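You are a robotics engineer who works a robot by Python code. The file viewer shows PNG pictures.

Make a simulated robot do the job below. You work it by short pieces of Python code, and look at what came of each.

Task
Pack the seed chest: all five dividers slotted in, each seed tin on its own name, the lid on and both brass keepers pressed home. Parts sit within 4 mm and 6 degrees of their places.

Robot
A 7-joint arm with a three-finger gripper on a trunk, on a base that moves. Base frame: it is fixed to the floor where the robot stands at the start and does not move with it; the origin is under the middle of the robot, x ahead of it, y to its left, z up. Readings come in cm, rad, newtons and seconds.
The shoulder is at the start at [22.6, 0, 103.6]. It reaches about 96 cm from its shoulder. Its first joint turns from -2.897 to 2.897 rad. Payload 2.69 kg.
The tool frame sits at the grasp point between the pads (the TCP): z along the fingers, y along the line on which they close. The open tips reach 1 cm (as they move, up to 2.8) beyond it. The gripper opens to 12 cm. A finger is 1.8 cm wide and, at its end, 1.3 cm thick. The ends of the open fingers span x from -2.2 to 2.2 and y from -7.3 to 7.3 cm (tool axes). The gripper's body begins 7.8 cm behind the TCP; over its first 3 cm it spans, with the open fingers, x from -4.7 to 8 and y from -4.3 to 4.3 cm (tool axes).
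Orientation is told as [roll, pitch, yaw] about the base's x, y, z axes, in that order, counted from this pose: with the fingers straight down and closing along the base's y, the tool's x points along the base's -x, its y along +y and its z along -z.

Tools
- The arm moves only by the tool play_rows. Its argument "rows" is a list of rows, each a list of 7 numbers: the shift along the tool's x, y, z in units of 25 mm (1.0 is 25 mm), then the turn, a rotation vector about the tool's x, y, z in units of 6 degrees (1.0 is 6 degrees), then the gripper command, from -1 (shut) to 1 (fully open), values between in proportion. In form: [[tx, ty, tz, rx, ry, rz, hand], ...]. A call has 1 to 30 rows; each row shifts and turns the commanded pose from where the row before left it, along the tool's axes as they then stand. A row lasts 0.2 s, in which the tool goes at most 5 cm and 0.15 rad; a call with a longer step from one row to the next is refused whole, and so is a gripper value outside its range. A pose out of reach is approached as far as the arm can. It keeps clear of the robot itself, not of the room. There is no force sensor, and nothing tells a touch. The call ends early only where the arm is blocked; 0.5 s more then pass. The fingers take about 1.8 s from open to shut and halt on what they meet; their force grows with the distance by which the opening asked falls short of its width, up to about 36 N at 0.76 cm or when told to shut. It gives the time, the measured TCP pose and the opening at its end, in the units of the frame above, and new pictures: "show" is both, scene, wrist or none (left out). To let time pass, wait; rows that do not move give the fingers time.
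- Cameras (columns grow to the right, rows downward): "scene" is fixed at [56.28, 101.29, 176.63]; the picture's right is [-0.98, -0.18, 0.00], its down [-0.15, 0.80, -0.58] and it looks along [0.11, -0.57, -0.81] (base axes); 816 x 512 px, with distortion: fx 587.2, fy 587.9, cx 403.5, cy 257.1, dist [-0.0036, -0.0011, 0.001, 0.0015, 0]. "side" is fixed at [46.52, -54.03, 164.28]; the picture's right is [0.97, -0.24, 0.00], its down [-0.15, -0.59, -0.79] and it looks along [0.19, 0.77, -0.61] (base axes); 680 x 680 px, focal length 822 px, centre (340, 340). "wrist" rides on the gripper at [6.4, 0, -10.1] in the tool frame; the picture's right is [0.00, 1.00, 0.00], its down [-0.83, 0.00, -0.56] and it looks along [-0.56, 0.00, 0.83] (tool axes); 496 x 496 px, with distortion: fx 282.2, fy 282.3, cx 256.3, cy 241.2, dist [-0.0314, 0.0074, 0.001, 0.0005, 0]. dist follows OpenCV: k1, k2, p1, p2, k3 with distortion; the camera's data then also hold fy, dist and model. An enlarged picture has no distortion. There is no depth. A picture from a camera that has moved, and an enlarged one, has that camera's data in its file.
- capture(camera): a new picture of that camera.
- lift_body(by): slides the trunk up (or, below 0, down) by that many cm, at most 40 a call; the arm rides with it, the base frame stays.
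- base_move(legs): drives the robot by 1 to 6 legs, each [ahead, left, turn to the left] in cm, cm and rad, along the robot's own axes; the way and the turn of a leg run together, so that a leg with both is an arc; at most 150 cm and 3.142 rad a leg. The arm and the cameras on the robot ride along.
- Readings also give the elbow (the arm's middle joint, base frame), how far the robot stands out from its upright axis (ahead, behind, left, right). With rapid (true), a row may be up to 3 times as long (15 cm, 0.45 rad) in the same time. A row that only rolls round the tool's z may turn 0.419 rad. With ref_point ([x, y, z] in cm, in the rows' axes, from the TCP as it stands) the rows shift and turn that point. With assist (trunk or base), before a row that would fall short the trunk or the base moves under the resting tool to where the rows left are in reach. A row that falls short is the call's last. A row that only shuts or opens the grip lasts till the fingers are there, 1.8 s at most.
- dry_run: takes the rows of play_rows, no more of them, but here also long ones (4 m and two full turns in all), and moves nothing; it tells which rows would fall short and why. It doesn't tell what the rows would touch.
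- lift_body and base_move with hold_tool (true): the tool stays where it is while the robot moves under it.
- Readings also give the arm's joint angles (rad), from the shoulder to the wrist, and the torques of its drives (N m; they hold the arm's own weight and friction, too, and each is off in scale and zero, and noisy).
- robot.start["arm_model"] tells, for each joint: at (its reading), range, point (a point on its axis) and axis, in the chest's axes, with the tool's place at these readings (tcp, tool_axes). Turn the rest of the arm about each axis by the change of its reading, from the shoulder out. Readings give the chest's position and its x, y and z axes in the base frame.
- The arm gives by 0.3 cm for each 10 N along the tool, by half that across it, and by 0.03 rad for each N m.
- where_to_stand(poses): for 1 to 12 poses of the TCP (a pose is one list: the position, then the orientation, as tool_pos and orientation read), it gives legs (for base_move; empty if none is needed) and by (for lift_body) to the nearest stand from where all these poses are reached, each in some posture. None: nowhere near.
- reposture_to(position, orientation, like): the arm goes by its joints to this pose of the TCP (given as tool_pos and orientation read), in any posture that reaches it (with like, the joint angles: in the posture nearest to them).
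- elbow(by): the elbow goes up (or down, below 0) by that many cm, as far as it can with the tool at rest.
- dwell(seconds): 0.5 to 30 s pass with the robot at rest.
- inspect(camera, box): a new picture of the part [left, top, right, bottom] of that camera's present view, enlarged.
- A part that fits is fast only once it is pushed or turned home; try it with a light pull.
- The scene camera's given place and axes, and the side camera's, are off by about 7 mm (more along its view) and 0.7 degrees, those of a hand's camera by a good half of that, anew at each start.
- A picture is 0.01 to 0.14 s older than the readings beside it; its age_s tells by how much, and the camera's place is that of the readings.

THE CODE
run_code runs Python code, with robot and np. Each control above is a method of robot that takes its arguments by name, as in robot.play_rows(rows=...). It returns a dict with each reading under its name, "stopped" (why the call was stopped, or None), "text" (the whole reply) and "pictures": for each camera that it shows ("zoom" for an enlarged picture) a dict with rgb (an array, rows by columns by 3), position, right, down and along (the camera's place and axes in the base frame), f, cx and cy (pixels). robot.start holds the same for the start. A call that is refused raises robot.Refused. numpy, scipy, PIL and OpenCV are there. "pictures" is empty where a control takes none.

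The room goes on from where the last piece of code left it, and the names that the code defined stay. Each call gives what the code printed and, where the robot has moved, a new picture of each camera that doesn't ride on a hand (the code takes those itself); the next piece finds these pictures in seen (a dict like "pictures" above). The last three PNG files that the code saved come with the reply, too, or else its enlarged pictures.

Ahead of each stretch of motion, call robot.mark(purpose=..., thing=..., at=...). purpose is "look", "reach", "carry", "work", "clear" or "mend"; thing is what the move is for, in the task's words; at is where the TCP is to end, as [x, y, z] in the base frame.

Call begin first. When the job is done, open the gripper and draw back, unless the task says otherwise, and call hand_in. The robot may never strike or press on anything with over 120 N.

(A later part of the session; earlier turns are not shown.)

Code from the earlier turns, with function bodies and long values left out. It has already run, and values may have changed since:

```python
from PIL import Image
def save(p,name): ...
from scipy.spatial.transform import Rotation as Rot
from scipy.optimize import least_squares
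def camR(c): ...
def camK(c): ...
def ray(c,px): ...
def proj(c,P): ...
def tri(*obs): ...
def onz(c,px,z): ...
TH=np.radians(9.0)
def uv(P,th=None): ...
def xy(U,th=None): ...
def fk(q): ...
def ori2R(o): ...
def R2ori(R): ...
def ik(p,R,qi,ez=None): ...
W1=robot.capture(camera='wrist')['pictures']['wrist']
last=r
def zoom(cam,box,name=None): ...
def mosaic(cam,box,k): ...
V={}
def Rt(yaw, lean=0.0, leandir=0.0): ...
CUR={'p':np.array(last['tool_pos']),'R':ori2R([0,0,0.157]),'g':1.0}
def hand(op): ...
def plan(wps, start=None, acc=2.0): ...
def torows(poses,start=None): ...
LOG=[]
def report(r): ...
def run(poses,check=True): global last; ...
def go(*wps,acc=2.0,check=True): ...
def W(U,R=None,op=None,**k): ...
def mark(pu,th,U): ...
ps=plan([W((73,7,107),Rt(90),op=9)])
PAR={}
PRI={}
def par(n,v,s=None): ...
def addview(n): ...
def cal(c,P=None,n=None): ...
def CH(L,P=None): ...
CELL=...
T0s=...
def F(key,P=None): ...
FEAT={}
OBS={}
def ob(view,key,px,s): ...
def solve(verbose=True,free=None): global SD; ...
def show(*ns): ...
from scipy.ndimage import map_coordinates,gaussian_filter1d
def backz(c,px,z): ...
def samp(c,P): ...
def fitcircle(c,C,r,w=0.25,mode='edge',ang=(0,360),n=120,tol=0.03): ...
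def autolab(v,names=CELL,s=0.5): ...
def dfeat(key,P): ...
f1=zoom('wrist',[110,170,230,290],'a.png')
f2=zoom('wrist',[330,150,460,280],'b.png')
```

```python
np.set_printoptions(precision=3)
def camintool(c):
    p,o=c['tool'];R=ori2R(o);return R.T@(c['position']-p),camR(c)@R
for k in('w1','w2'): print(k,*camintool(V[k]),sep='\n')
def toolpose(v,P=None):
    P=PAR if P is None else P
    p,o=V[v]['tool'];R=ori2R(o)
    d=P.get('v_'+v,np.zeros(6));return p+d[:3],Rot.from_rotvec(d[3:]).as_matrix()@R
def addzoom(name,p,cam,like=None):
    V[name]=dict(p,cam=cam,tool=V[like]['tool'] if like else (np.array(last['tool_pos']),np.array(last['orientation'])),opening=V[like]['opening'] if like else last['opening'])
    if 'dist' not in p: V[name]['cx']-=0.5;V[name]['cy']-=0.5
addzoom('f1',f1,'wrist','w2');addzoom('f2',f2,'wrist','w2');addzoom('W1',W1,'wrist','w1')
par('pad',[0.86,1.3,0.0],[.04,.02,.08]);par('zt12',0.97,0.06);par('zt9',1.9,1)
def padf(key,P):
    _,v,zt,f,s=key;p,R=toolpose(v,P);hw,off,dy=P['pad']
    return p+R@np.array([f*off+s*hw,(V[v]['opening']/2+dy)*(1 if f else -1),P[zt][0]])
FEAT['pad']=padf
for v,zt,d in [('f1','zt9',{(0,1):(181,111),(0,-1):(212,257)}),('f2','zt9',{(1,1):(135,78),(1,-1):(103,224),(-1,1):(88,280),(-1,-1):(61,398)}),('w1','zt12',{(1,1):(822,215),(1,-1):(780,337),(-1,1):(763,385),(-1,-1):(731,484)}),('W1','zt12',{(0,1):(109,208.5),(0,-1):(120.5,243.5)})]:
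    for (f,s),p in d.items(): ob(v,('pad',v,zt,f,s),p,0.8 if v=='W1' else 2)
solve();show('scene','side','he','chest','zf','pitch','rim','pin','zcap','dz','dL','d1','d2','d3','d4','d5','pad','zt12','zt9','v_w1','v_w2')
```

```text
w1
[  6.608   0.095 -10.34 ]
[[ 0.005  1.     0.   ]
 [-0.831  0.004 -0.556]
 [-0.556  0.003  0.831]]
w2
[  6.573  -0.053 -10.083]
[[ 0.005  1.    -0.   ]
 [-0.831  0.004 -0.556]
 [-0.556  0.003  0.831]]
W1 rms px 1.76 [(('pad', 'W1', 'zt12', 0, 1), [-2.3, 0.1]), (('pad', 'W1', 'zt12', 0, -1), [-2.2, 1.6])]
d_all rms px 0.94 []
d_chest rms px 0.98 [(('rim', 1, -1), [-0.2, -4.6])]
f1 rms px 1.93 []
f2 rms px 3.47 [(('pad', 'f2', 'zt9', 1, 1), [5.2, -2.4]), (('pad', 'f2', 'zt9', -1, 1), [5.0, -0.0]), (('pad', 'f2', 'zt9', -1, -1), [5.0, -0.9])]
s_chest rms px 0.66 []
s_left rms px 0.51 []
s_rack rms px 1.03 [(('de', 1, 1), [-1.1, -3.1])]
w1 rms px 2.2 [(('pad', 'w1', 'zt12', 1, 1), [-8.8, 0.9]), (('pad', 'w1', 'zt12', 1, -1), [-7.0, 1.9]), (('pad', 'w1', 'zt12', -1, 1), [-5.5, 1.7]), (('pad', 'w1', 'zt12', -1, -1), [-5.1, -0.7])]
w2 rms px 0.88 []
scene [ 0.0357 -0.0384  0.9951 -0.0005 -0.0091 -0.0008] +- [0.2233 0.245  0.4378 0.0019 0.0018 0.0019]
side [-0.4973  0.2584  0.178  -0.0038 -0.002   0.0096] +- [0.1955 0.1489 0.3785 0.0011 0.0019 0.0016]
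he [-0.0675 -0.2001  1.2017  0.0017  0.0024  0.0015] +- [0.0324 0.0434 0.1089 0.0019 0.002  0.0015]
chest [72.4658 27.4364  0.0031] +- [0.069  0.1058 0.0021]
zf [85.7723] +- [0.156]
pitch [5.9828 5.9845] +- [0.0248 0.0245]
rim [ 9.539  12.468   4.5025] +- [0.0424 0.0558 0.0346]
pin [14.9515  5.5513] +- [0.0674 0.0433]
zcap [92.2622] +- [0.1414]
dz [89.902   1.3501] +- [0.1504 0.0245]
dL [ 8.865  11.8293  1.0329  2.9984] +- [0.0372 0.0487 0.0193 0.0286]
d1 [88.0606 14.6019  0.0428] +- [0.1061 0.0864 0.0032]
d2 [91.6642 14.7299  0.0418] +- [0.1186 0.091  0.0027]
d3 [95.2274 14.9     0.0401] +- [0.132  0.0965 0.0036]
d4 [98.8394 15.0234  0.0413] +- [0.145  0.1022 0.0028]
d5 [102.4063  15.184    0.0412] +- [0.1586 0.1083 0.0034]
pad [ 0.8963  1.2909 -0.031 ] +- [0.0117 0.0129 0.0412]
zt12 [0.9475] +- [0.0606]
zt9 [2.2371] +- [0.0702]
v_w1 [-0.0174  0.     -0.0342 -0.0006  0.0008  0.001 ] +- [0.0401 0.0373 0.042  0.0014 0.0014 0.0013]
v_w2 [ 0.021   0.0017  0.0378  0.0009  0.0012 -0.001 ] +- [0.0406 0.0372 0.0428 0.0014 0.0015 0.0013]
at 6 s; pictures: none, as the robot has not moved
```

```python
HEp=np.array([6.43,0,-10.13]);HER=(camintool(V['w1'])[1]+camintool(V['w2'])[1])/2;u_,s_,vt_=np.linalg.svd(HER);HER=u_@vt_
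def cal(c,P=None,n=None):
    P=PAR if P is None else P
    if isinstance(c,str): n=c;c=V[n]
    if c['cam']=='wrist':
        p,Rt_=toolpose(n,P);pos=p+Rt_@HEp;R=HER@Rt_.T;d=P['he']
    else: R=camR(c);pos=np.array(c['position'],float);d=P[c['cam']]
    pos=pos+R.T@d[:3];R=Rot.from_rotvec(d[3:]).as_matrix().T@R
    o={k:c[k] for k in('f','cx','cy','fy','dist','rgb') if k in c};o.update(position=pos,right=R[0],down=R[1],along=R[2]);return o
def toolpose(v,P=None):
    P=PAR if P is None else P
    v=V[v].get('like',v);c=V[v]
    if 'tp' not in c:
        R=camR(c).T@HER;c['tp']=((c['tool'][0]+np.array(c['position'])-R@HEp)/2,R)
    p,R=c['tp'];d=P.get('v_'+v,np.zeros(6));return p+d[:3],Rot.from_rotvec(d[3:]).as_matrix()@R
V['f1']['like']=V['f2']['like']='w2';V['W1']['like']='w1'
def addview(n):
    if V[n]['cam']=='wrist': par('v_'+n,np.zeros(6),[.06,.06,.06,.002,.002,.002])
addview('w1');addview('w2')
solve();show('scene','side','he','chest','zf','pitch','rim','pin','zcap','dz','dL','d1','d2','d3','d4','d5','pad','zt12','zt9','v_w1','v_w2')
def fkbase(r):
    p,R,_=fk(np.array(r['joint angles']));A=np.array(r['chest axes']).T
    return np.array(r['chest position'])+A@p,A@R
p,R=fkbase(last);print(uv(p),uv(last['tool_pos']),R2ori(R),last['orientation'],last['chest position'],last['chest axes'])
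print(uv(toolpose('w2')[0]))
```

```text
W1 rms px 0.59 []
d_all rms px 0.94 []
d_chest rms px 0.98 [(('rim', 1, -1), [-0.1, -4.4])]
f1 rms px 0.81 []
f2 rms px 0.75 []
s_chest rms px 0.68 []
s_left rms px 0.53 []
s_rack rms px 1.02 [(('de', 1, 1), [-1.0, -3.2])]
w1 rms px 0.89 []
w2 rms px 0.81 []
scene [ 0.1103 -0.1069  0.5537 -0.0003 -0.0093 -0.0016] +- [0.2324 0.2572 0.4492 0.0019 0.0018 0.002 ]
side [-0.4739  0.1548 -0.266  -0.0036 -0.0026  0.009 ] +- [0.202  0.1498 0.3795 0.0011 0.0019 0.0016]
he [-0.0914 -0.2278  0.8862  0.0006  0.0036  0.0005] +- [0.0334 0.0435 0.0977 0.0021 0.0022 0.0014]
chest [72.4069 27.4381  0.0039] +- [0.0803 0.1214 0.0022]
zf [85.9325] +- [0.1676]
pitch [6.0005 6.0025] +- [0.026  0.0256]
rim [ 9.5657 12.5094  4.5135] +- [0.0442 0.0581 0.035 ]
pin [14.9982  5.5649] +- [0.0701 0.0438]
zcap [92.4374] +- [0.1497]
dz [90.0722  1.3536] +- [0.1593 0.0246]
dL [ 8.8891 11.8617  1.0359  3.0069] +- [0.039  0.0512 0.0194 0.029 ]
d1 [88.055  14.5816  0.0435] +- [0.1179 0.0981 0.0033]
d2 [91.6686 14.7142  0.0426] +- [0.1307 0.1026 0.0028]
d3 [95.2419 14.8886  0.0409] +- [0.1446 0.1079 0.0036]
d4 [98.8642 15.0165  0.0421] +- [0.1581 0.1136 0.0028]
d5 [102.4411  15.1811   0.042 ] +- [0.1722 0.1195 0.0034]
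pad [ 0.9004  1.2982 -0.0131] +- [0.0109 0.0121 0.0386]
zt12 [0.9534] +- [0.0599]
zt9 [2.0094] +- [0.0688]
v_w1 [-0.0103 -0.021  -0.0269 -0.0009 -0.0001  0.0006] +- [0.0566 0.0536 0.0559 0.0017 0.0017 0.0016]
v_w2 [ 0.019   0.0261  0.0291 -0.0002  0.0015 -0.0014] +- [0.057  0.0537 0.056  0.0017 0.0018 0.0016]
[ 72.916   7.188 107.066] [ 72.849   7.111 107.04 ] [-0.004 -0.     1.727] [-0.004, 0.001, 1.728] [24.84, 29.6, 103.64] [[0.9877, 0.1562, 0.0003], [-0.1562, 0.9877, 0.0], [-0.0003, 0.0, 1.0]]
[ 72.898   7.064 107.047]
at 6 s; pictures: none, as the robot has not moved
```

```python
PRI['pitch']=(np.array([6.,6.]),np.array([.004,.004]));solve(False)
u,v,a=PAR['d2'];print(u,v,np.degrees(a))
go(W((u,v,97.5),Rt(90+np.degrees(a)),op=2.8))
V['w3']=mosaic('wrist',[120,0,400,440],3);addview('w3');save(V['w3'],'a.png')
from PIL import ImageDraw
def overlay(v,pts=(),lines=(),name='a.png',box=None,k=1,gain=1):
    c=cal(v);im=Image.fromarray(np.clip(255*(c['rgb']/255.)**(1/gain),0,255).astype(np.uint8))
    box=box or (0,0,*im.size);im=im.crop(box);im=im.resize((int(im.size[0]*k),int(im.size[1]*k)),Image.BICUBIC);d=ImageDraw.Draw(im)
    T=lambda P:(proj(c,P)-box[:2]+0.5)*k-0.5
    for L in lines:
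        d.line([tuple(p) for p in T(L)],fill=(0,255,255),width=1)
    for P in pts:
        x,y=T(P)[0];d.line([x-5,y,x+5,y],fill=(255,0,0));d.line([x,y-5,x,y+5],fill=(255,0,0))
    im.save(name)
dk=[('de',i,s) for i in range(1,6) for s in(-1,1)]+[('dt',i,o,s) for i in range(1,6) for o in((0,) if i%2 else(-1,1)) for s in(-1,1)]
overlay('w3',[F(k) for k in dk],name='b.png',gain=1.4)
```

```text
91.66377185869071 14.711476098365242 2.441806040688752
t 8.0 uvz [91.469 14.915 97.6  ] err [-0.194  0.203  0.1  ] rot err deg [-0.005  0.114  0.086] open 2.82 stopped None 
  q [-0.62, 1.841, 1.389, 1.559, 1.295, 1.751, 0.539] tau [-0.08, 27.14, -12.72, -2.48, 0.17, -0.1, 0.05] elbow [ 69.308  42.542 113.88 ] trunk [-61.3, 0.0]
at 8 s; pictures: scene, side, a.png, b.png
```

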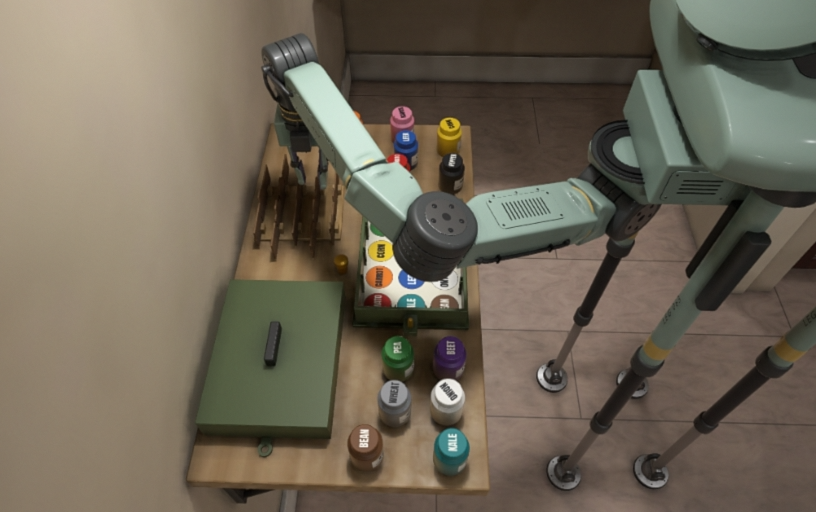

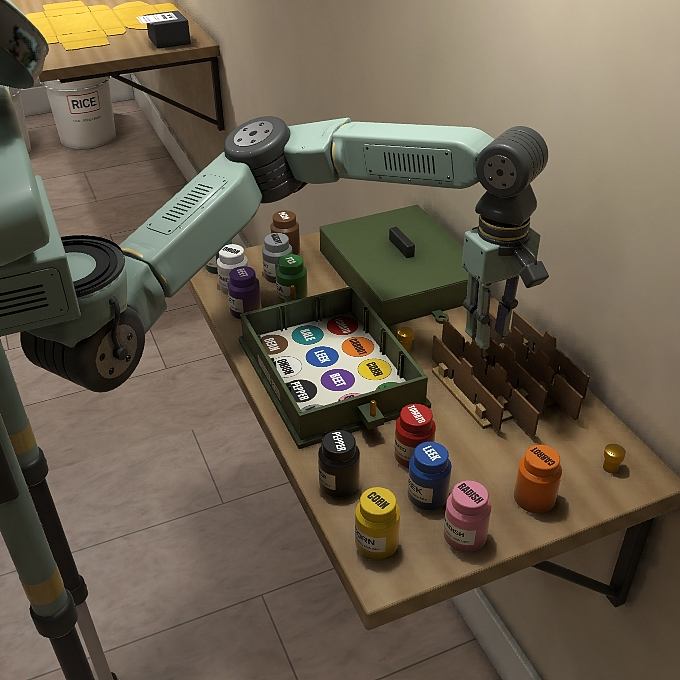

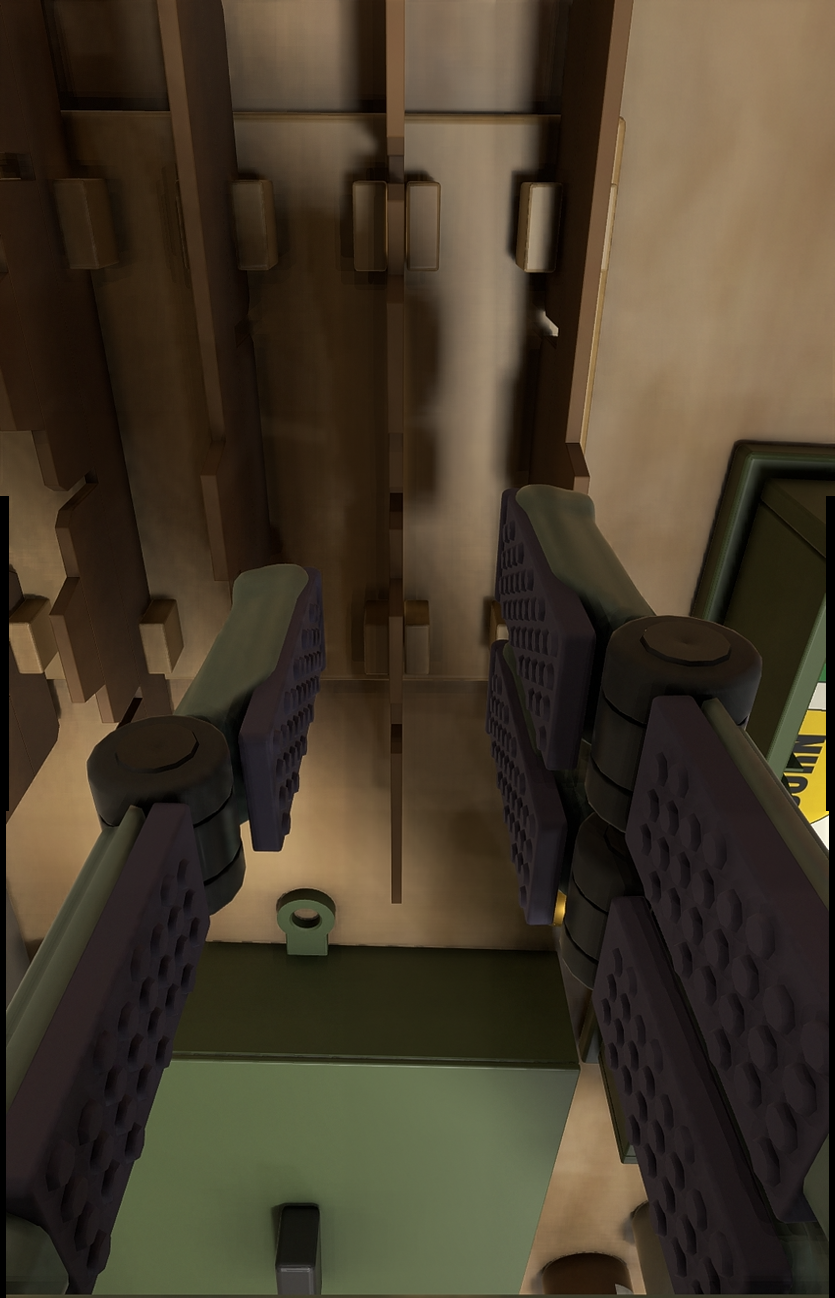

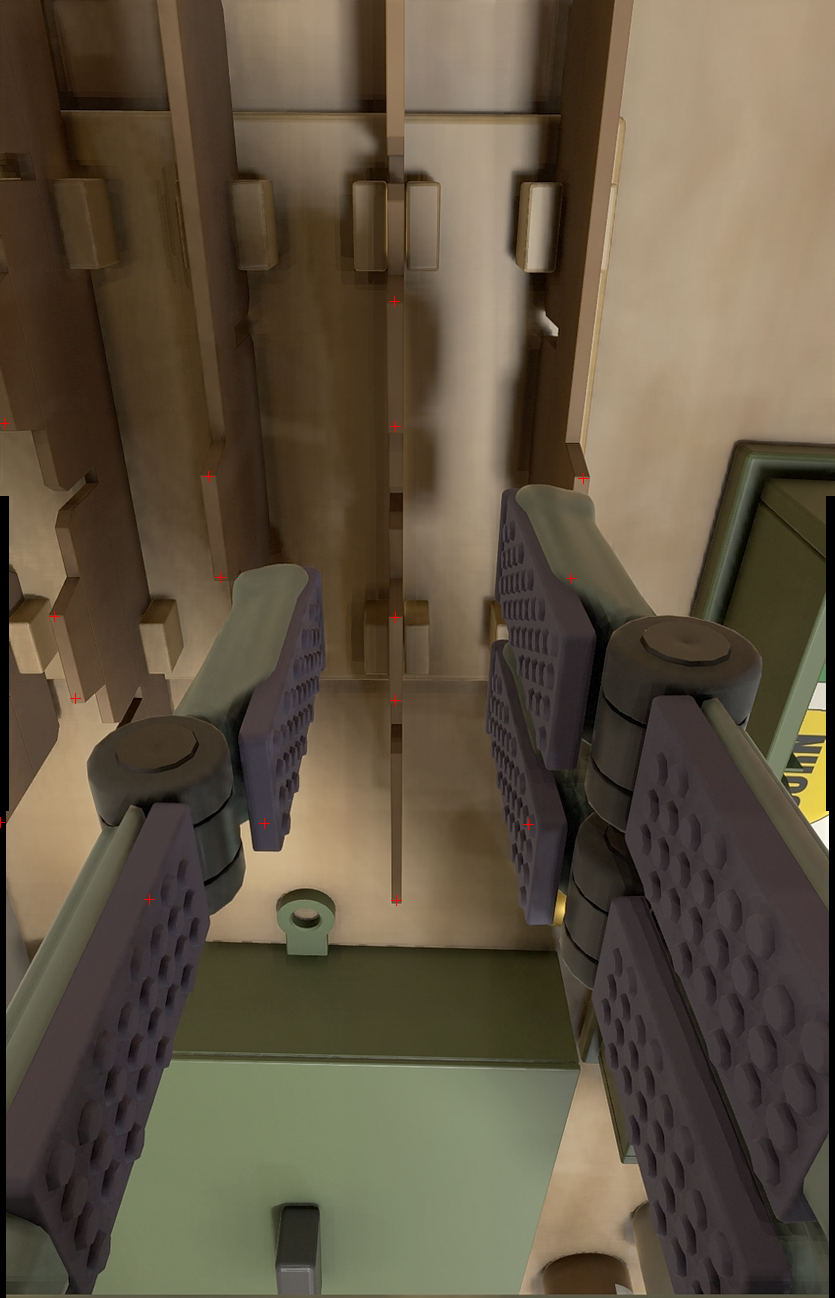

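```python
for k,p in {('de',2,1):(396.5,903),('dt',2,-1,-1):(395,302),('dt',2,1,-1):(396,616),('dt',3,0,-1):(208,477),('dt',3,0,1):(221,580),('dt',4,1,-1):(54,616),('dt',4,1,1):(76,700),('dt',1,0,-1):(583,479)}.items(): ob('w3',k,p,1.2)
par('zt3',2.78,.06)
ob('w3',('pad','w3','zt3',0,1),(321,570),2);ob('w3',('pad','w3','zt3',1,1),(503,490),2);ob('w3',('pad','w3','zt3',-1,1),(492,643),2)
solve();show('he','chest','zf','dz','dL','d2','d4','d5','zt3','v_w1','v_w2','v_w3')
def est(v):
    p,R=toolpose(v);print('est err vs cmd',uv(p-CUR['p']),uv(np.degrees(Rot.from_matrix(R@CUR['R'].T).as_rotvec())))
est('w3');p,R=fkbase(last);print(uv(p),uv(toolpose('w3')[0]),R2ori(R),R2ori(toolpose('w3')[1]))
V['d_g3']=mosaic('side',[440,120,600,400],4);save(V['d_g3'],'a.png')
V['s_g3']=mosaic('scene',[235,25,355,235],5);save(V['s_g3'],'b.png')
```

```text
W1 rms px 0.59 []
d_all rms px 0.99 []
d_chest rms px 0.98 [(('rim', 1, -1), [-0.1, -4.5])]
f1 rms px 0.89 []
f2 rms px 0.75 []
s_chest rms px 0.68 []
s_left rms px 0.53 []
s_rack rms px 1.04 [(('de', 1, 1), [-1.3, -3.1])]
w1 rms px 0.89 []
w2 rms px 0.81 []
w3 rms px 0.5 []
he [-0.0954 -0.2382  0.9196  0.0014  0.0039  0.0007] +- [0.0293 0.0365 0.0682 0.0018 0.002  0.0014]
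chest [72.402  27.4347  0.004 ] +- [0.0537 0.0516 0.0018]
zf [85.9038] +- [0.0899]
dz [90.0456  1.3421] +- [0.0906 0.0227]
dL [ 8.8875 11.8648  1.0544  2.9894] +- [0.0166 0.0195 0.011  0.0149]
d2 [91.657  14.7106  0.0426] +- [0.0469 0.058  0.0023]
d4 [98.8512 15.0198  0.0421] +- [0.0516 0.0657 0.0025]
d5 [102.4303  15.186    0.042 ] +- [0.0547 0.0724 0.0032]
zt3 [2.7477] +- [0.0504]
v_w1 [-0.0073 -0.0223 -0.0186 -0.0007 -0.0006  0.0007] +- [0.0497 0.0508 0.0534 0.0017 0.0016 0.0014]
v_w2 [ 0.0177  0.0294  0.0386  0.0003  0.0015 -0.0013] +- [0.0458 0.045  0.0526 0.0016 0.0017 0.0015]
v_w3 [-0.0016 -0.0017 -0.0157 -0.001  -0.0002 -0.0003] +- [0.0456 0.0472 0.0508 0.002  0.0019 0.0016]
est err vs cmd [-0.256  0.214  0.166] [-0.03   0.028 -0.013]
[91.44  14.989 97.642] [91.408 14.926 97.666] [0.004 0.    1.771] [0.001 0.    1.77 ]
at 8 s; pictures: a.png, b.png
```

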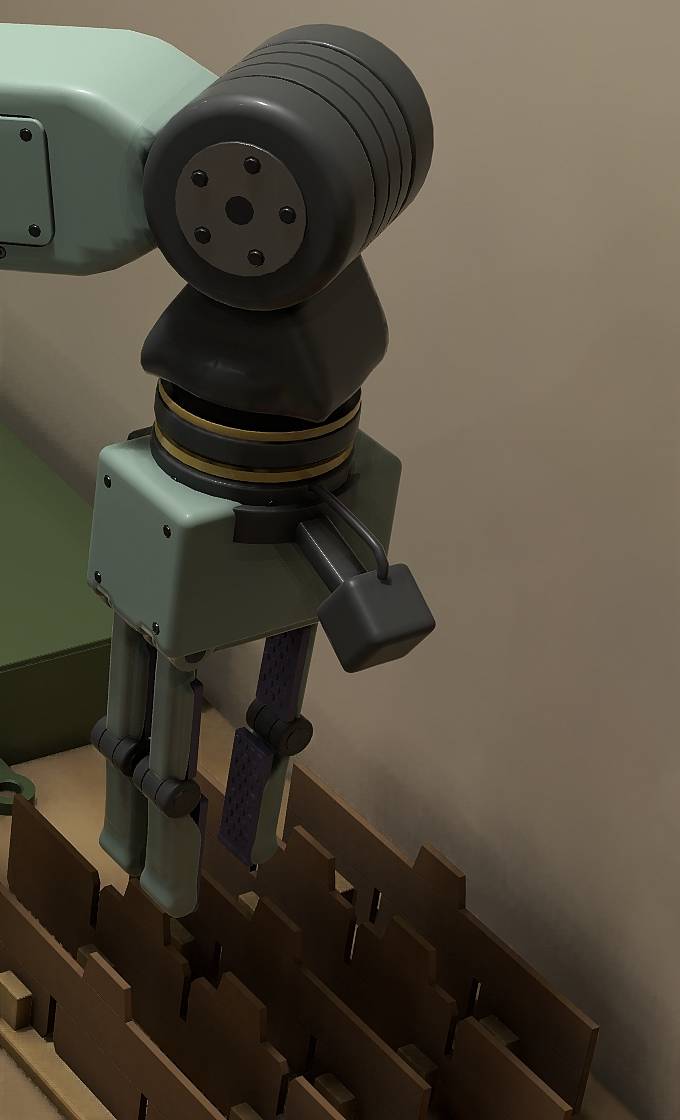

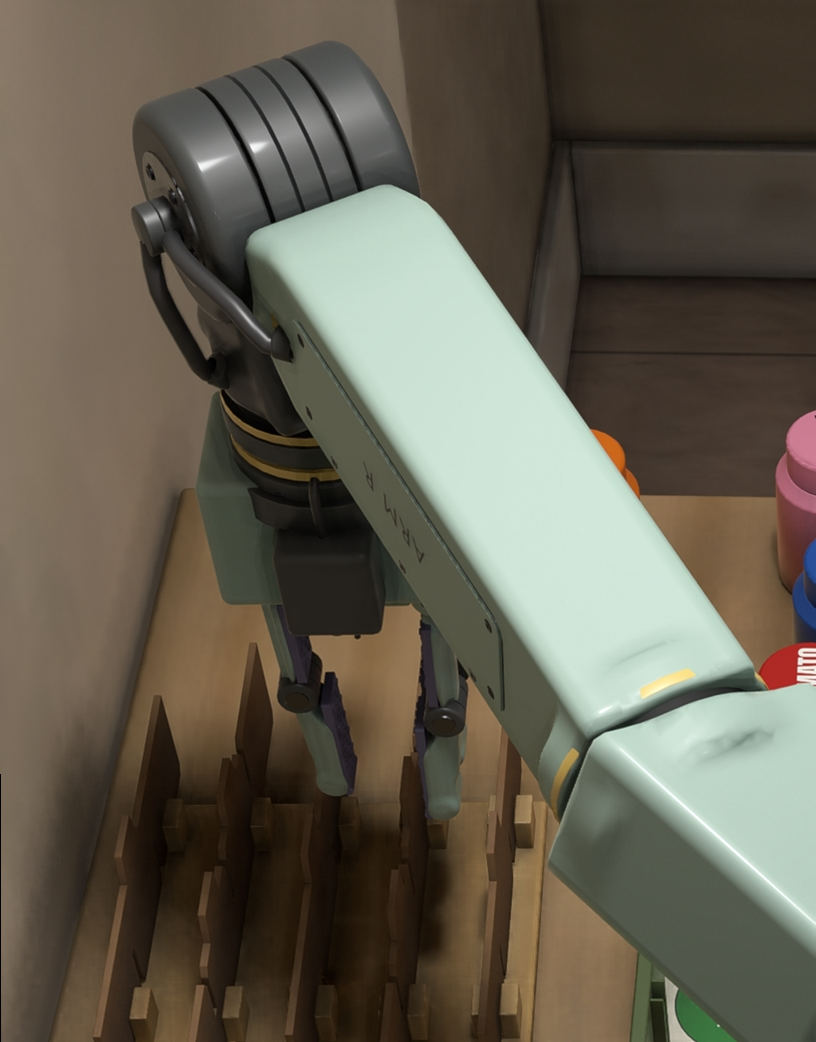

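```python
CUR['p']=CUR['p']+xy([-0.24,0.21,0.13])
u,v,a=PAR['d2']
go(W((u,v,95),Rt(90+np.degrees(a)),op=2.4,v=3),W((u,v,91.05),op=2.0,v=2.5))
def grip(op,n=1):
    g=hand(op) if op>0 else -1.0
    return run([(CUR['p'].copy(),CUR['R'].copy(),g)]*n,check=False)
grip(0)
V['w4']=mosaic('wrist',[170,0,335,440],3);addview('w4');overlay('w4',[F(k) for k in dk],name='a.png',gain=1.4);est('w4')
V['d_g4']=mosaic('side',[425,285,595,450],4);overlay('d_g4',[F(k) for k in dk],name='b.png',gain=1.5)
```

```text
t 9.6 uvz [91.769 14.695 90.89 ] err [ 0.112 -0.016 -0.16 ] rot err deg [0.052 0.117 0.088] open 2.0 stopped None 
  q [-0.625, 1.759, 1.475, 1.616, 1.377, 1.658, 0.518] tau [0.34, 27.42, -12.89, -2.38, 0.05, 0.09, 0.14] elbow [ 69.82   43.088 110.85 ] trunk [-61.3, 0.0]
t 10.6 uvz [91.747 14.688 90.88 ] err [ 0.09  -0.022 -0.17 ] rot err deg [0.052 0.117 0.088] open 0.32 stopped None 
  q [-0.625, 1.759, 1.475, 1.616, 1.377, 1.66, 0.518] tau [0.24, 26.36, -13.3, -2.6, 0.15, -0.07, 0.13] elbow [ 69.82   43.088 110.85 ] trunk [-61.3, 0.0]
est err vs cmd [ 0.139 -0.076 -0.102] [ 0.129  0.227 -0.021]
at 11 s; pictures: scene, side, a.png, b.png
```

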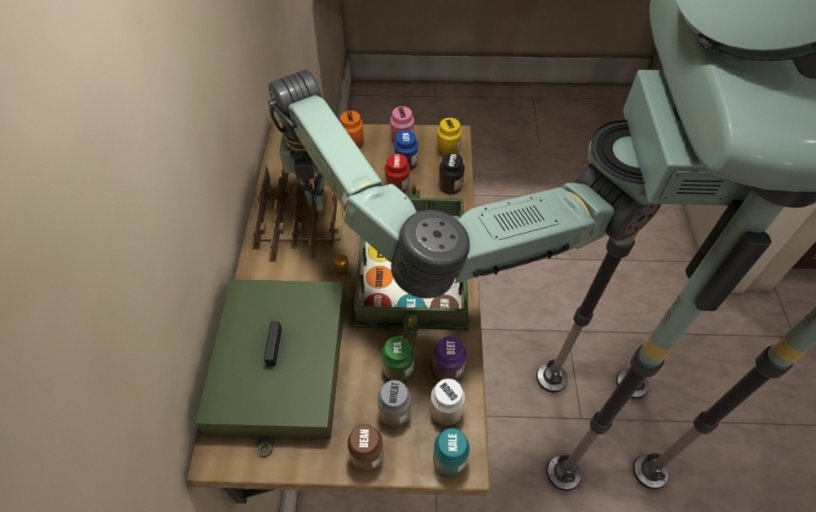

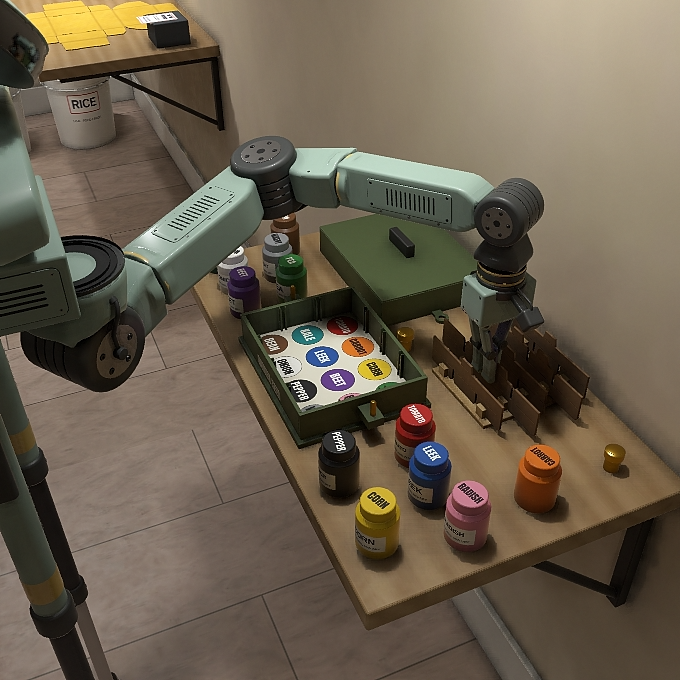

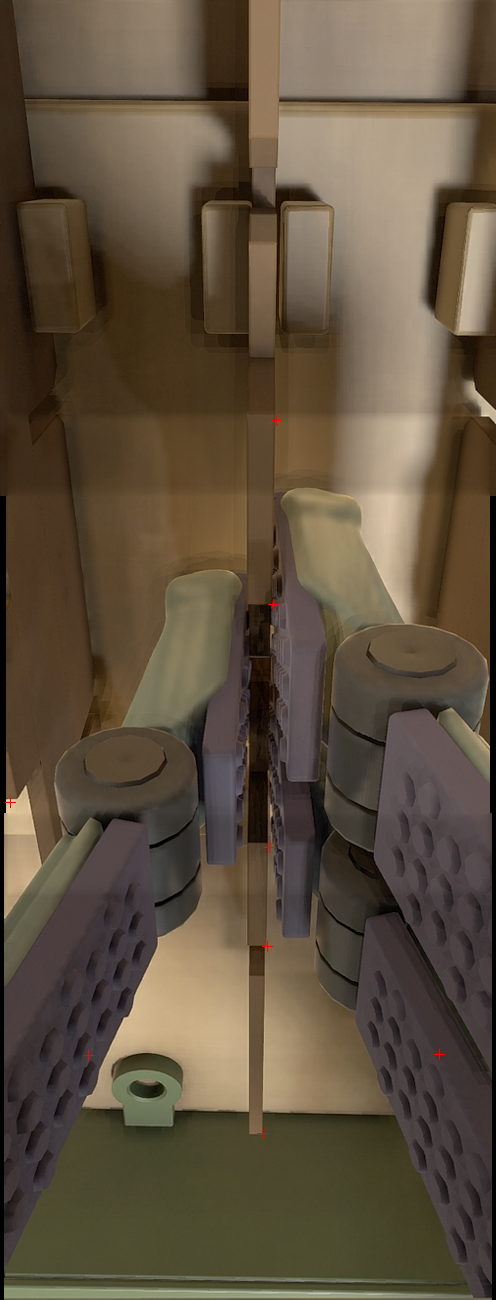

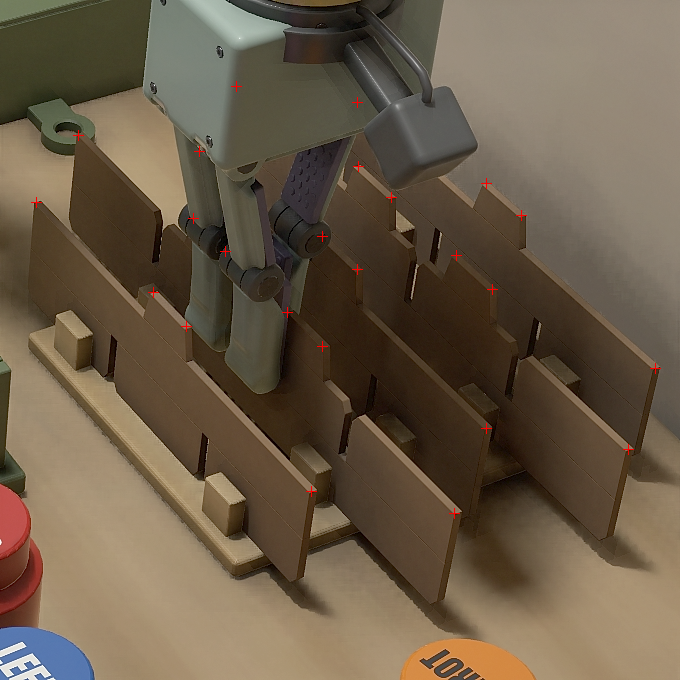

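```python
def onplane(c,px,P0,n):
    o,v=ray(c,px);return o+v*((P0-o)@n)/(v@n)
u,v,a=PAR['d2'];n=xy([np.cos(a),np.sin(a),0]);c=cal('d_all')
for px in[(1188,617),(1173,727),(1163,729),(1178,721),(1062,603),(1048,545)]: print('d2',px,uv(onplane(c,px,xy([u-0.15,v,0]),n)))
u,v,a=PAR['d1']
for px in[(1009,591),(998,702),(990,700),(876,517),(872,571),(665,232),(660,350),(668,372),(879,612),(911,648),(914,606)]: print('d1',px,uv(onplane(c,px,xy([u-0.15,v,0]),n)))
def inCH(P):
    cu,cv,a=PAR['chest'];return uv(uv(P)-[cu,cv,PAR['zf'][0]],a)
c=cal('s_chest');zr=PAR['zf'][0]+PAR['rim'][2]
for px in[(162,178),(724,187),(108,816),(747,828)]: print('inner rim',inCH(onz(c,px,zr)))
for px in[(335,280),(343,280),(357,280),(365,280),(516,284),(524,284),(538,284),(546,284),(170,266),(711,276)]: print('floor',inCH(onz(c,px,PAR['zf'][0])))
c=cal('w2')
for px in[(353,596),(841,596),(425,996),(762,996)]: print('inner rim w2',inCH(onz(c,px,zr)))
# in-hand
p,R=toolpose('w4');c=cal('w4')
for nm,px,z in[('far end',(256,1134),PAR['dz'][0]),('tab+ far',(257,946),PAR['dz'].sum()),('tab+ near',(257.5,843),PAR['dz'].sum()),('tab- far',(260,604),PAR['dz'].sum()),('top',(264,10),PAR['dz'][0])]:
    P=onz(c,px,z);print(nm,R.T@(P-p),uv(P))
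```

```text
d2 (1188, 617) [92.011  2.883 90.101]
d2 (1173, 727) [92.02   2.674 86.252]
d2 (1163, 729) [92.005  3.035 85.861]
d2 (1178, 721) [92.026  2.53  86.601]
d2 (1062, 603) [91.799  7.853 86.512]
d2 (1048, 545) [91.759  8.805 87.909]
d1 (1009, 591) [88.282  5.718 90.035]
d1 (998, 702) [88.292  5.486 86.152]
d1 (990, 700) [88.278  5.826 85.934]
d1 (876, 517) [88.024 11.789 87.869]
d1 (872, 571) [88.029 11.672 85.929]
d1 (665, 232) [87.523 23.525 89.899]
d1 (660, 350) [87.533 23.308 85.532]
d1 (668, 372) [87.555 22.78  85.056]
d1 (879, 612) [88.052 11.126 84.808]
d1 (911, 648) [88.121  9.493 84.787]
d1 (914, 606) [88.117  9.604 86.292]
inner rim [  9.016 -11.91    4.513]
inner rim [ -9.112 -11.951   4.513]
inner rim [ 8.974 12.064  4.513]
inner rim [-9.099 12.     4.513]
floor [  3.485 -11.515   0.   ]
floor [  3.219 -11.521   0.   ]
floor [  2.754 -11.532   0.   ]
floor [  2.488 -11.538   0.   ]
floor [ -2.531 -11.486  -0.   ]
floor [ -2.796 -11.492   0.   ]
floor [ -3.261 -11.503   0.   ]
floor [ -3.526 -11.509   0.   ]
floor [  9.012 -11.989   0.   ]
floor [ -9.008 -11.985   0.   ]
inner rim w2 [  8.818 -11.929   4.513]
inner rim w2 [ -8.903 -11.947   4.513]
inner rim w2 [ 8.79  12.192  4.513]
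inner rim w2 [-8.983 12.194  4.513]
far end [-11.971  -0.008   0.931] [91.296 26.597 90.046]
tab+ far [-4.121 -0.029 -0.43 ] [91.653 18.752 91.388]
tab+ near [-1.928 -0.033 -0.435] [91.75  16.561 91.388]
tab- far [ 1.859 -0.024 -0.444] [91.901 12.777 91.388]
top [ 7.373 -0.021  0.884] [92.125  7.271 90.046]
at 11 s; pictures: none, as the robot has not moved
```

```python
u,v,a=PAR['d2'];U0=uv(CUR['p'])
CUR['p']=CUR['p']+xy([0.12,-0.06,-0.1])
def chU(du,dv,z): return np.array([*uv(CH([du,dv,0]))[:2],z])
ca=np.degrees(PAR['chest'][2]);T=chU(-3,-0.07,96.4);print(T,ca)
mark('carry','long divider',chU(-3,-0.07,91.25))
go(W((u+0.03,v,93.2),v=2,r=0.5),W((u+0.03,v,98.8),v=3.5,r=1.5),W((T[0]+1,T[1]-0.5,98.8),Rt(90+ca),r=2),W(T,v=2))
V['w5']=mosaic('wrist',[170,0,335,440],3);addview('w5');est('w5')
def guides(i=None):
    L=[]
    for uu in(-3,3):
        for s in(-1,1):
            for d in(-.233,.233): L.append(CH([[uu+d,s*11.5,0],[uu+d,s*11.5,3.9]]))
    for vv in(-6,0,6):
        for s in(-1,1):
            for d in(-.233,.233): L.append(CH([[s*8.55,vv+d,0],[s*8.55,vv+d,3.9]]))
    zr=PAR['rim'][2];L.append(CH([[9.06,12,zr],[-9.06,12,zr],[-9.06,-12,zr],[9.06,-12,zr],[9.06,12,zr]]));return L
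overlay('w5',[F(('lab',k)) for k in CELL],guides(),name='a.png',gain=1.4)
V['d_g5']=mosaic('side',[245,265,410,440],5);overlay('d_g5',[],guides(),name='b.png',gain=1.3)
```

```text
[69.402 27.353 96.4  ] 0.22833926717598235
t 13.4 uvz [69.334 27.361 96.44 ] err [-0.069  0.008  0.04 ] rot err deg [ 0.058 -0.114 -0.049] open 0.32 stopped None 
  q [-1.311, 1.799, 1.121, 2.344, 1.091, 1.716, 0.447] tau [0.07, 16.5, -9.8, -3.82, 0.13, -0.1, 0.1] elbow [ 51.176  58.079 113.16 ] trunk [-61.3, 0.0]
est err vs cmd [-0.037  0.076  0.093] [ 0.053 -0.136 -0.264]
at 13 s; pictures: scene, side, a.png, b.png
```

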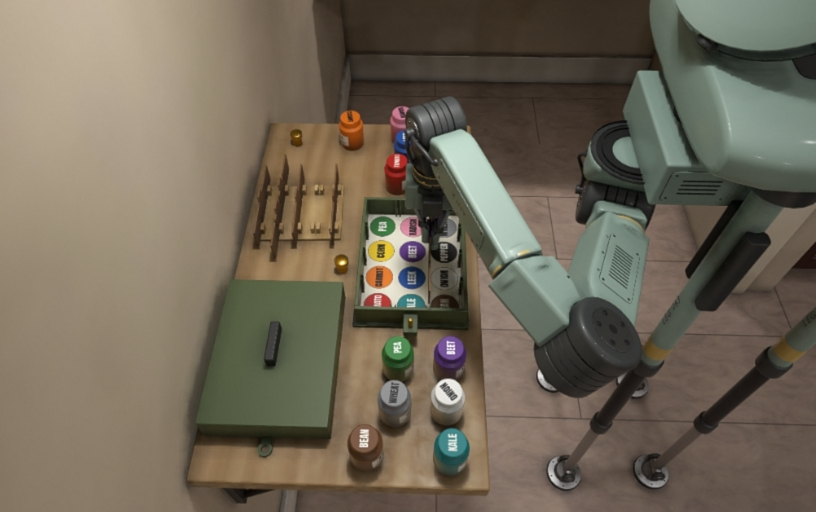

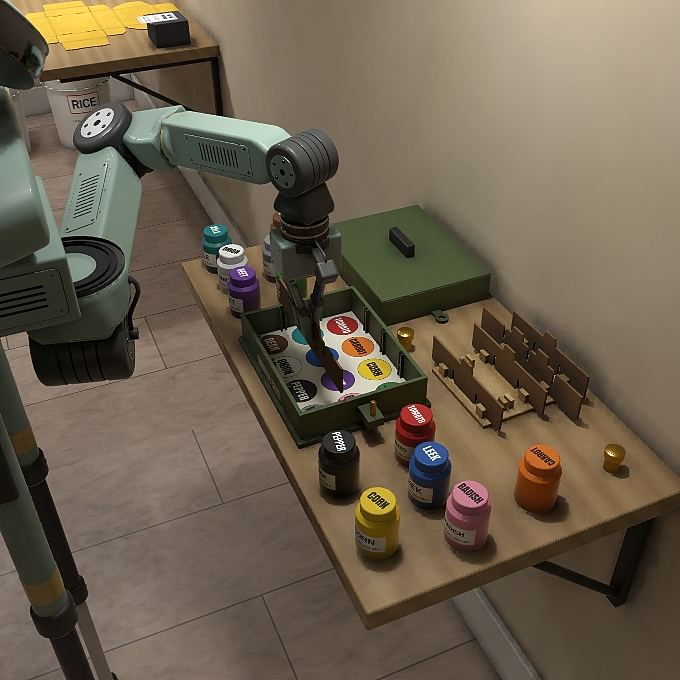

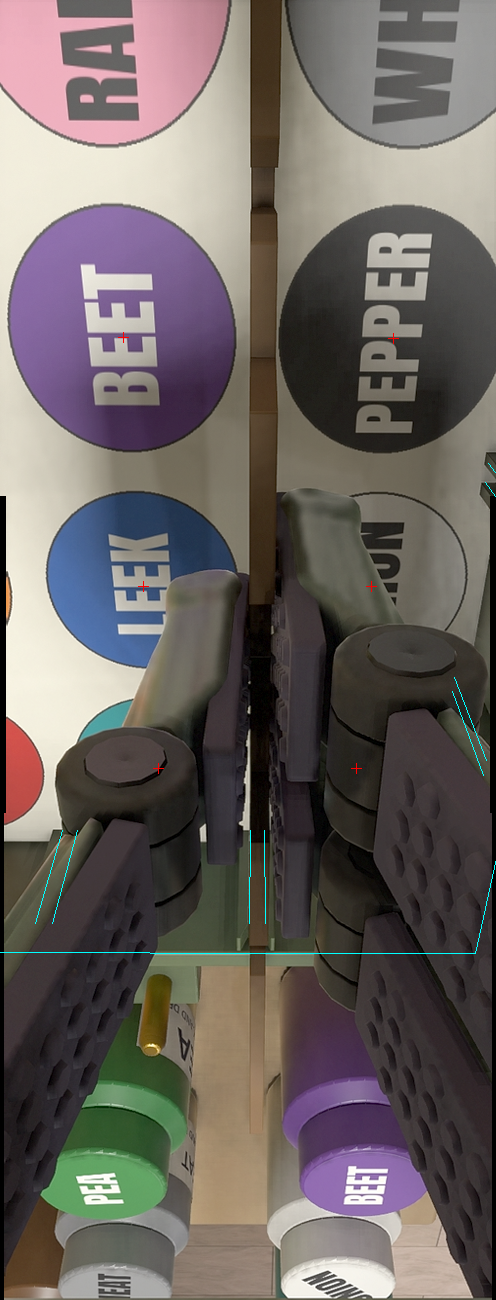

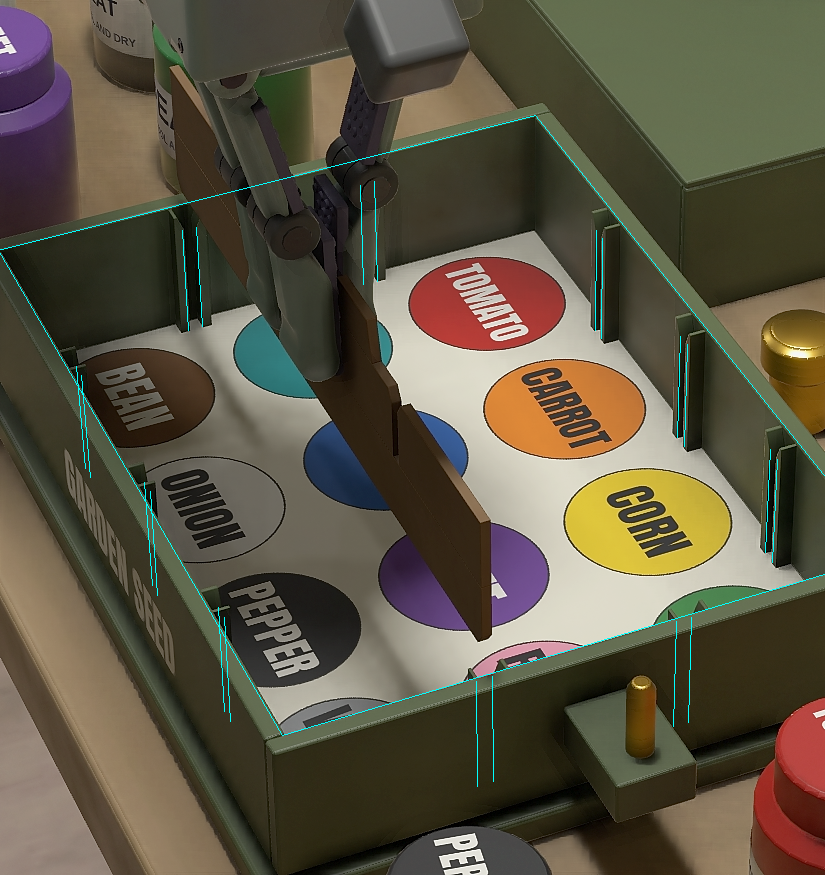

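```python
def autolab2(v,names=CELL,mininl=0.33):
    c=cal(v);out=[]
    for k in names:
        C0=F(('lab',k));n=120
        a=np.radians(np.linspace(0,360,n,endpoint=False))+TH;rr=np.linspace(2.3,2.75,81)
        P=C0+np.stack([np.cos(a),np.sin(a),0*a],1)[:,None,:]*rr[None,:,None];S=samp(c,P);I=np.log(np.nan_to_num(S,nan=0)+12)
        s=gaussian_filter1d(I,2,axis=1,order=1).sum(2);j=s.argmax(1);ok=(j>1)&(j<79)&(s.max(1)>0.08)&np.isfinite(S).all((1,2))&(S[:,-1].min(1)>60)
        if ok.sum()<n*mininl: continue
        Q=P[np.arange(n),j][ok][:,:2];o=least_squares(lambda x:np.linalg.norm(Q-x,axis=1)-2.515,C0[:2],loss='cauchy',f_scale=.015);inl=(np.abs(o.fun)<.035).sum()/n
        if inl>mininl: ob(v,('lab',k),proj(c,[*o.x,C0[2]])[0],0.6 if inl>.8 else 1.5);out.append((k,round(float(inl),2)))
    print(v,out)
autolab2('w5');ob('w5',('pin',1),(152,1050),1.5)
solve();show('he','chest','zf','v_w2','v_w5');est('w5')
p,R=toolpose('w5')
for x in(-11.94,11.8): print('end top',inCH(p+R@[x,-0.02,0.9]),'bottom',inCH(p+R@[x,-0.02,5.35]),proj(cal('d_g5'),[p+R@[x,-0.02,0.9],p+R@[x,-0.02,4.9]]))
V['s_g5']=mosaic('scene',[380,230,480,315],6);overlay('s_g5',[p+R@[-11.94,-0.02,z] for z in(0.9,4.9,5.35)],guides(),name='a.png',gain=1.3)
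```

```text
w5 [('RADISH', 0.36), ('BEET', 0.87), ('PEPPER', 0.53), ('LEEK', 0.71)]
W1 rms px 0.59 []
d_all rms px 0.99 []
d_chest rms px 0.97 [(('rim', 1, -1), [-0.1, -4.5])]
f1 rms px 0.89 []
f2 rms px 0.75 []
s_chest rms px 0.67 []
s_left rms px 0.53 []
s_rack rms px 1.04 [(('de', 1, 1), [-1.2, -3.1])]
w1 rms px 0.89 []
w2 rms px 0.8 []
w3 rms px 0.5 []
w5 rms px 0.24 []
he [-0.0953 -0.2343  0.9198  0.0017  0.0039  0.0007] +- [0.0289 0.0353 0.0678 0.0017 0.0019 0.0013]
chest [72.413  27.433   0.0037] +- [0.0424 0.045  0.0016]
zf [85.8801] +- [0.0827]
v_w2 [ 0.0229  0.029   0.0296  0.0003  0.0015 -0.0015] +- [0.044  0.0404 0.0497 0.0015 0.0017 0.0014]
v_w5 [-0.014   0.0075  0.0254  0.0001  0.0001  0.0005] +- [0.041  0.0409 0.0475 0.0018 0.0019 0.0016]
est err vs cmd [-0.05   0.086  0.118] [ 0.057 -0.132 -0.238]
end top [-2.992 11.958  9.75 ] bottom [-2.982 11.962  5.3  ] [[174.823  64.161]
 [181.913 172.203]]
end top [ -3.085 -11.782   9.727] bottom [ -3.074 -11.778   5.277] [[484.157 520.158]
 [485.492 635.079]]
at 13 s; pictures: a.png
```

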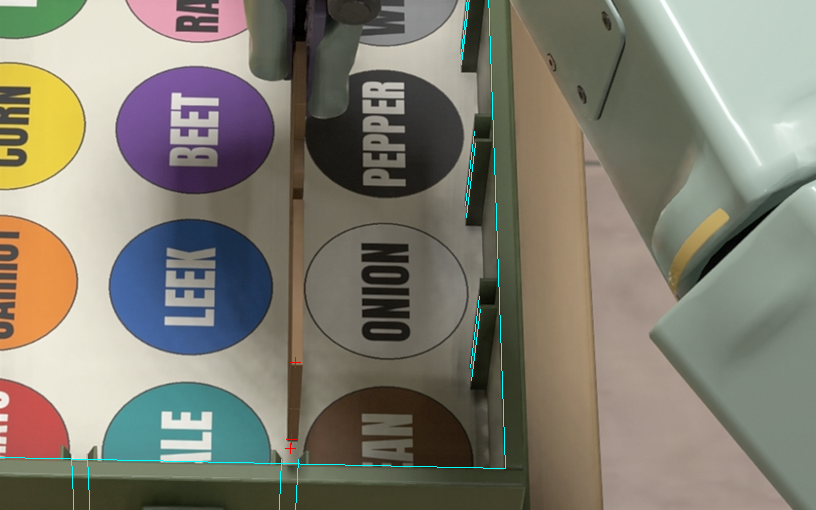

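```python
T1=T+[0.035,-0.09,0]
go(W(T1+[0,0,-0.7],Rt(90+ca+0.2),v=1.0,r=0),W(T1+[0,0,-5.3],v=1.0),acc=1.5)
V['w6']=mosaic('wrist',[170,0,335,440],3);addview('w6');autolab2('w6');solve(False,free=['v_w6']);est('w6')
p,R=toolpose('w6')
for x in(-11.94,11.8): print('end top',inCH(p+R@[x,-0.02,0.9]))
overlay('w6',[F(('lab',k)) for k in CELL],guides(),name='a.png',gain=1.4)
V['d_g6']=mosaic('side',[245,280,410,440],5);overlay('d_g6',[CH([-3,s*11.87,4.45]) for s in(-1,1)],[],name='b.png',gain=1.4)
```

```text
t 15.0 uvz [69.509 27.383 92.55 ] err [0.072 0.121 1.45 ] rot err deg [-0.339 -0.633  0.039] open 0.32 stopped None 
  q [-1.311, 1.756, 1.22, 2.396, 1.194, 1.658, 0.426] tau [2.0, 10.83, 3.1, 1.8, -0.75, -1.33, 0.12] elbow [ 51.464  58.368 111.07 ] trunk [-61.3, 0.0]
w6 [('BEET', 0.59), ('PEPPER', 0.58), ('LEEK', 0.49)]
est err vs cmd [0.039 0.057 1.56 ] [-0.275 -0.611  0.159]
end top [-2.985 11.833  5.821]
end top [ -2.831 -11.906   5.938]
at 15 s; pictures: scene, side, a.png, b.png
```

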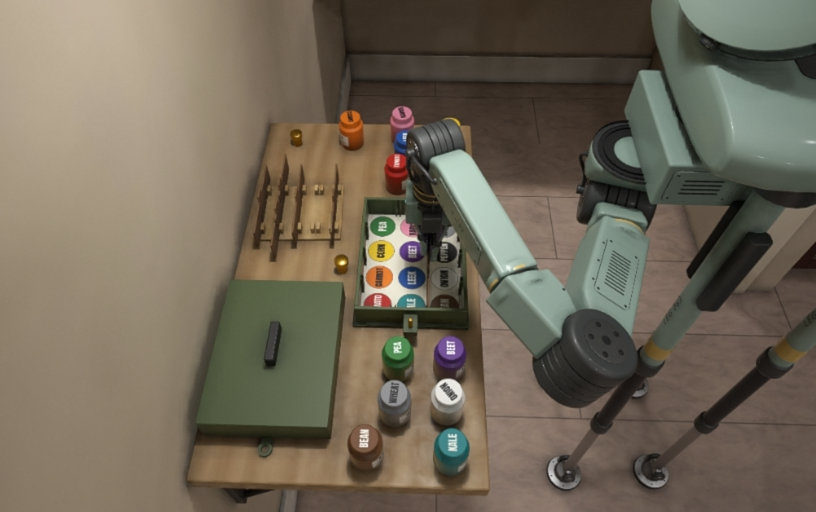

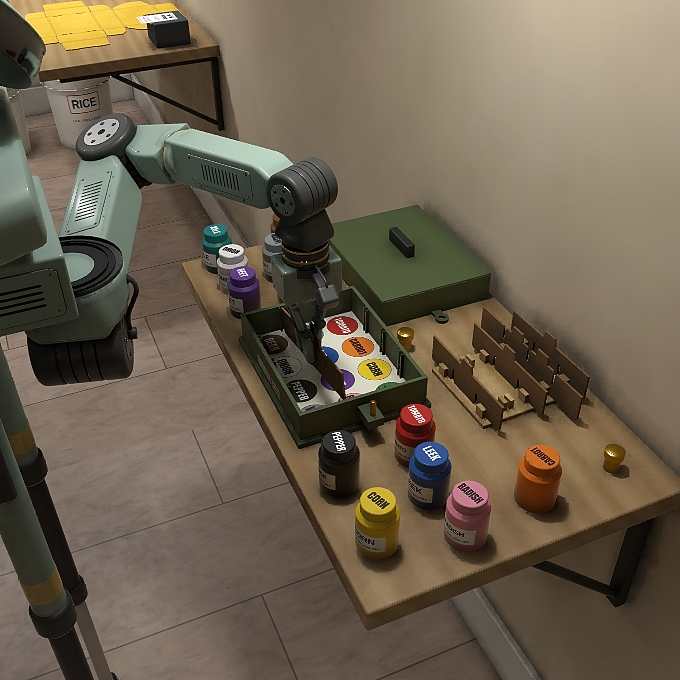

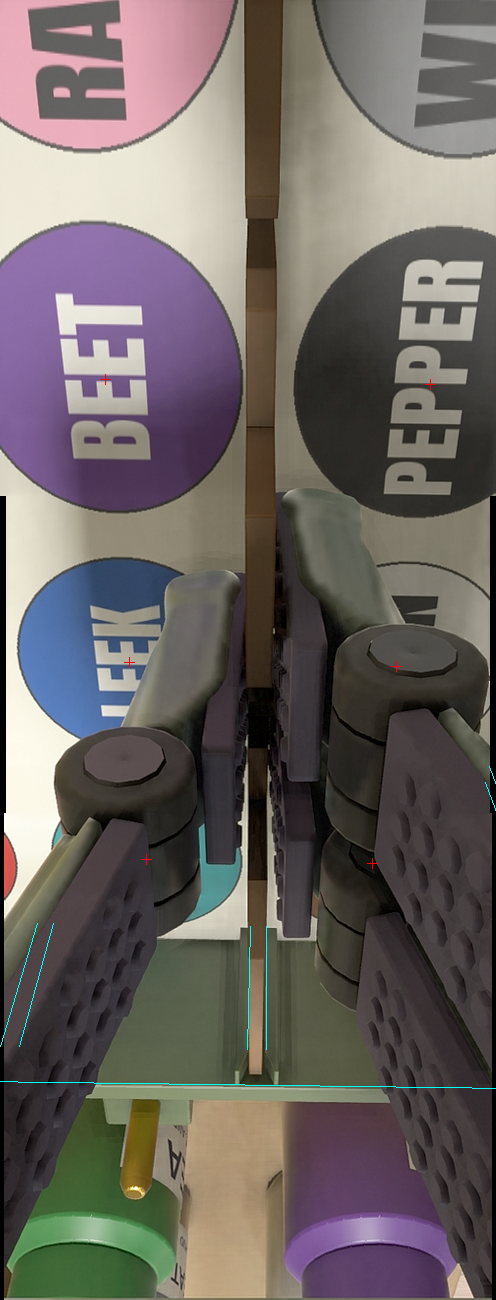

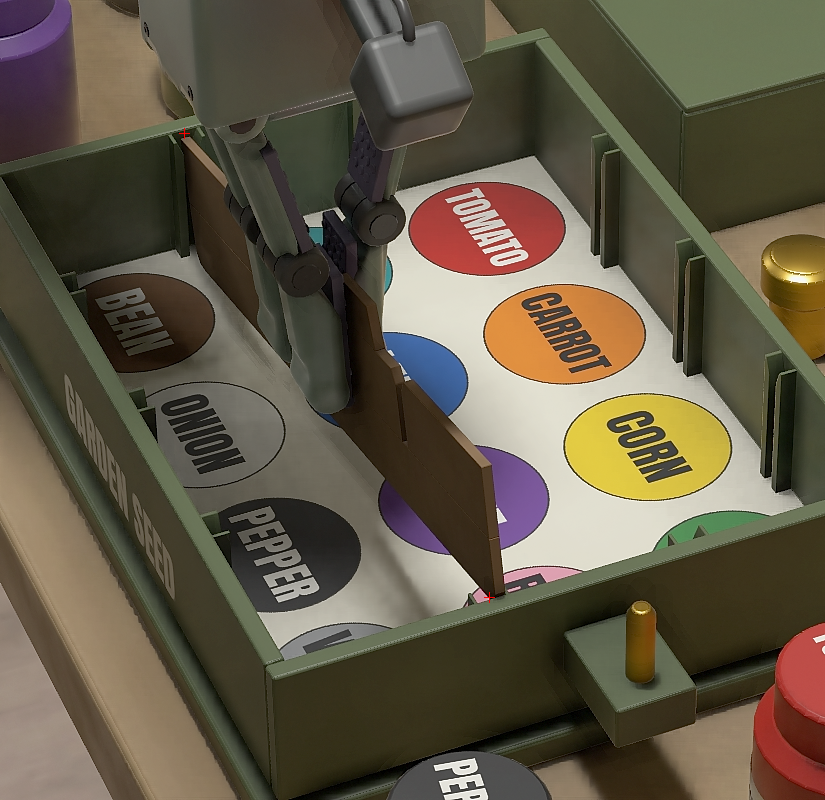

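```python
zz=zoom('side',[290,335,403,448]);addzoom('d_z6',zz,'side')
overlay('d_z6',[],[],name='a.png',gain=1.7,box=(230,130,430,450),k=3)
overlay('d_z6',[],guides(),name='b.png',gain=1.7,box=(230,130,430,450),k=3)
overlay('d_g5',[],guides(),name='c.png',gain=1.7,box=(430,490,560,720),k=4)
```

```text
at 15 s; pictures: a.png, b.png, c.png
```

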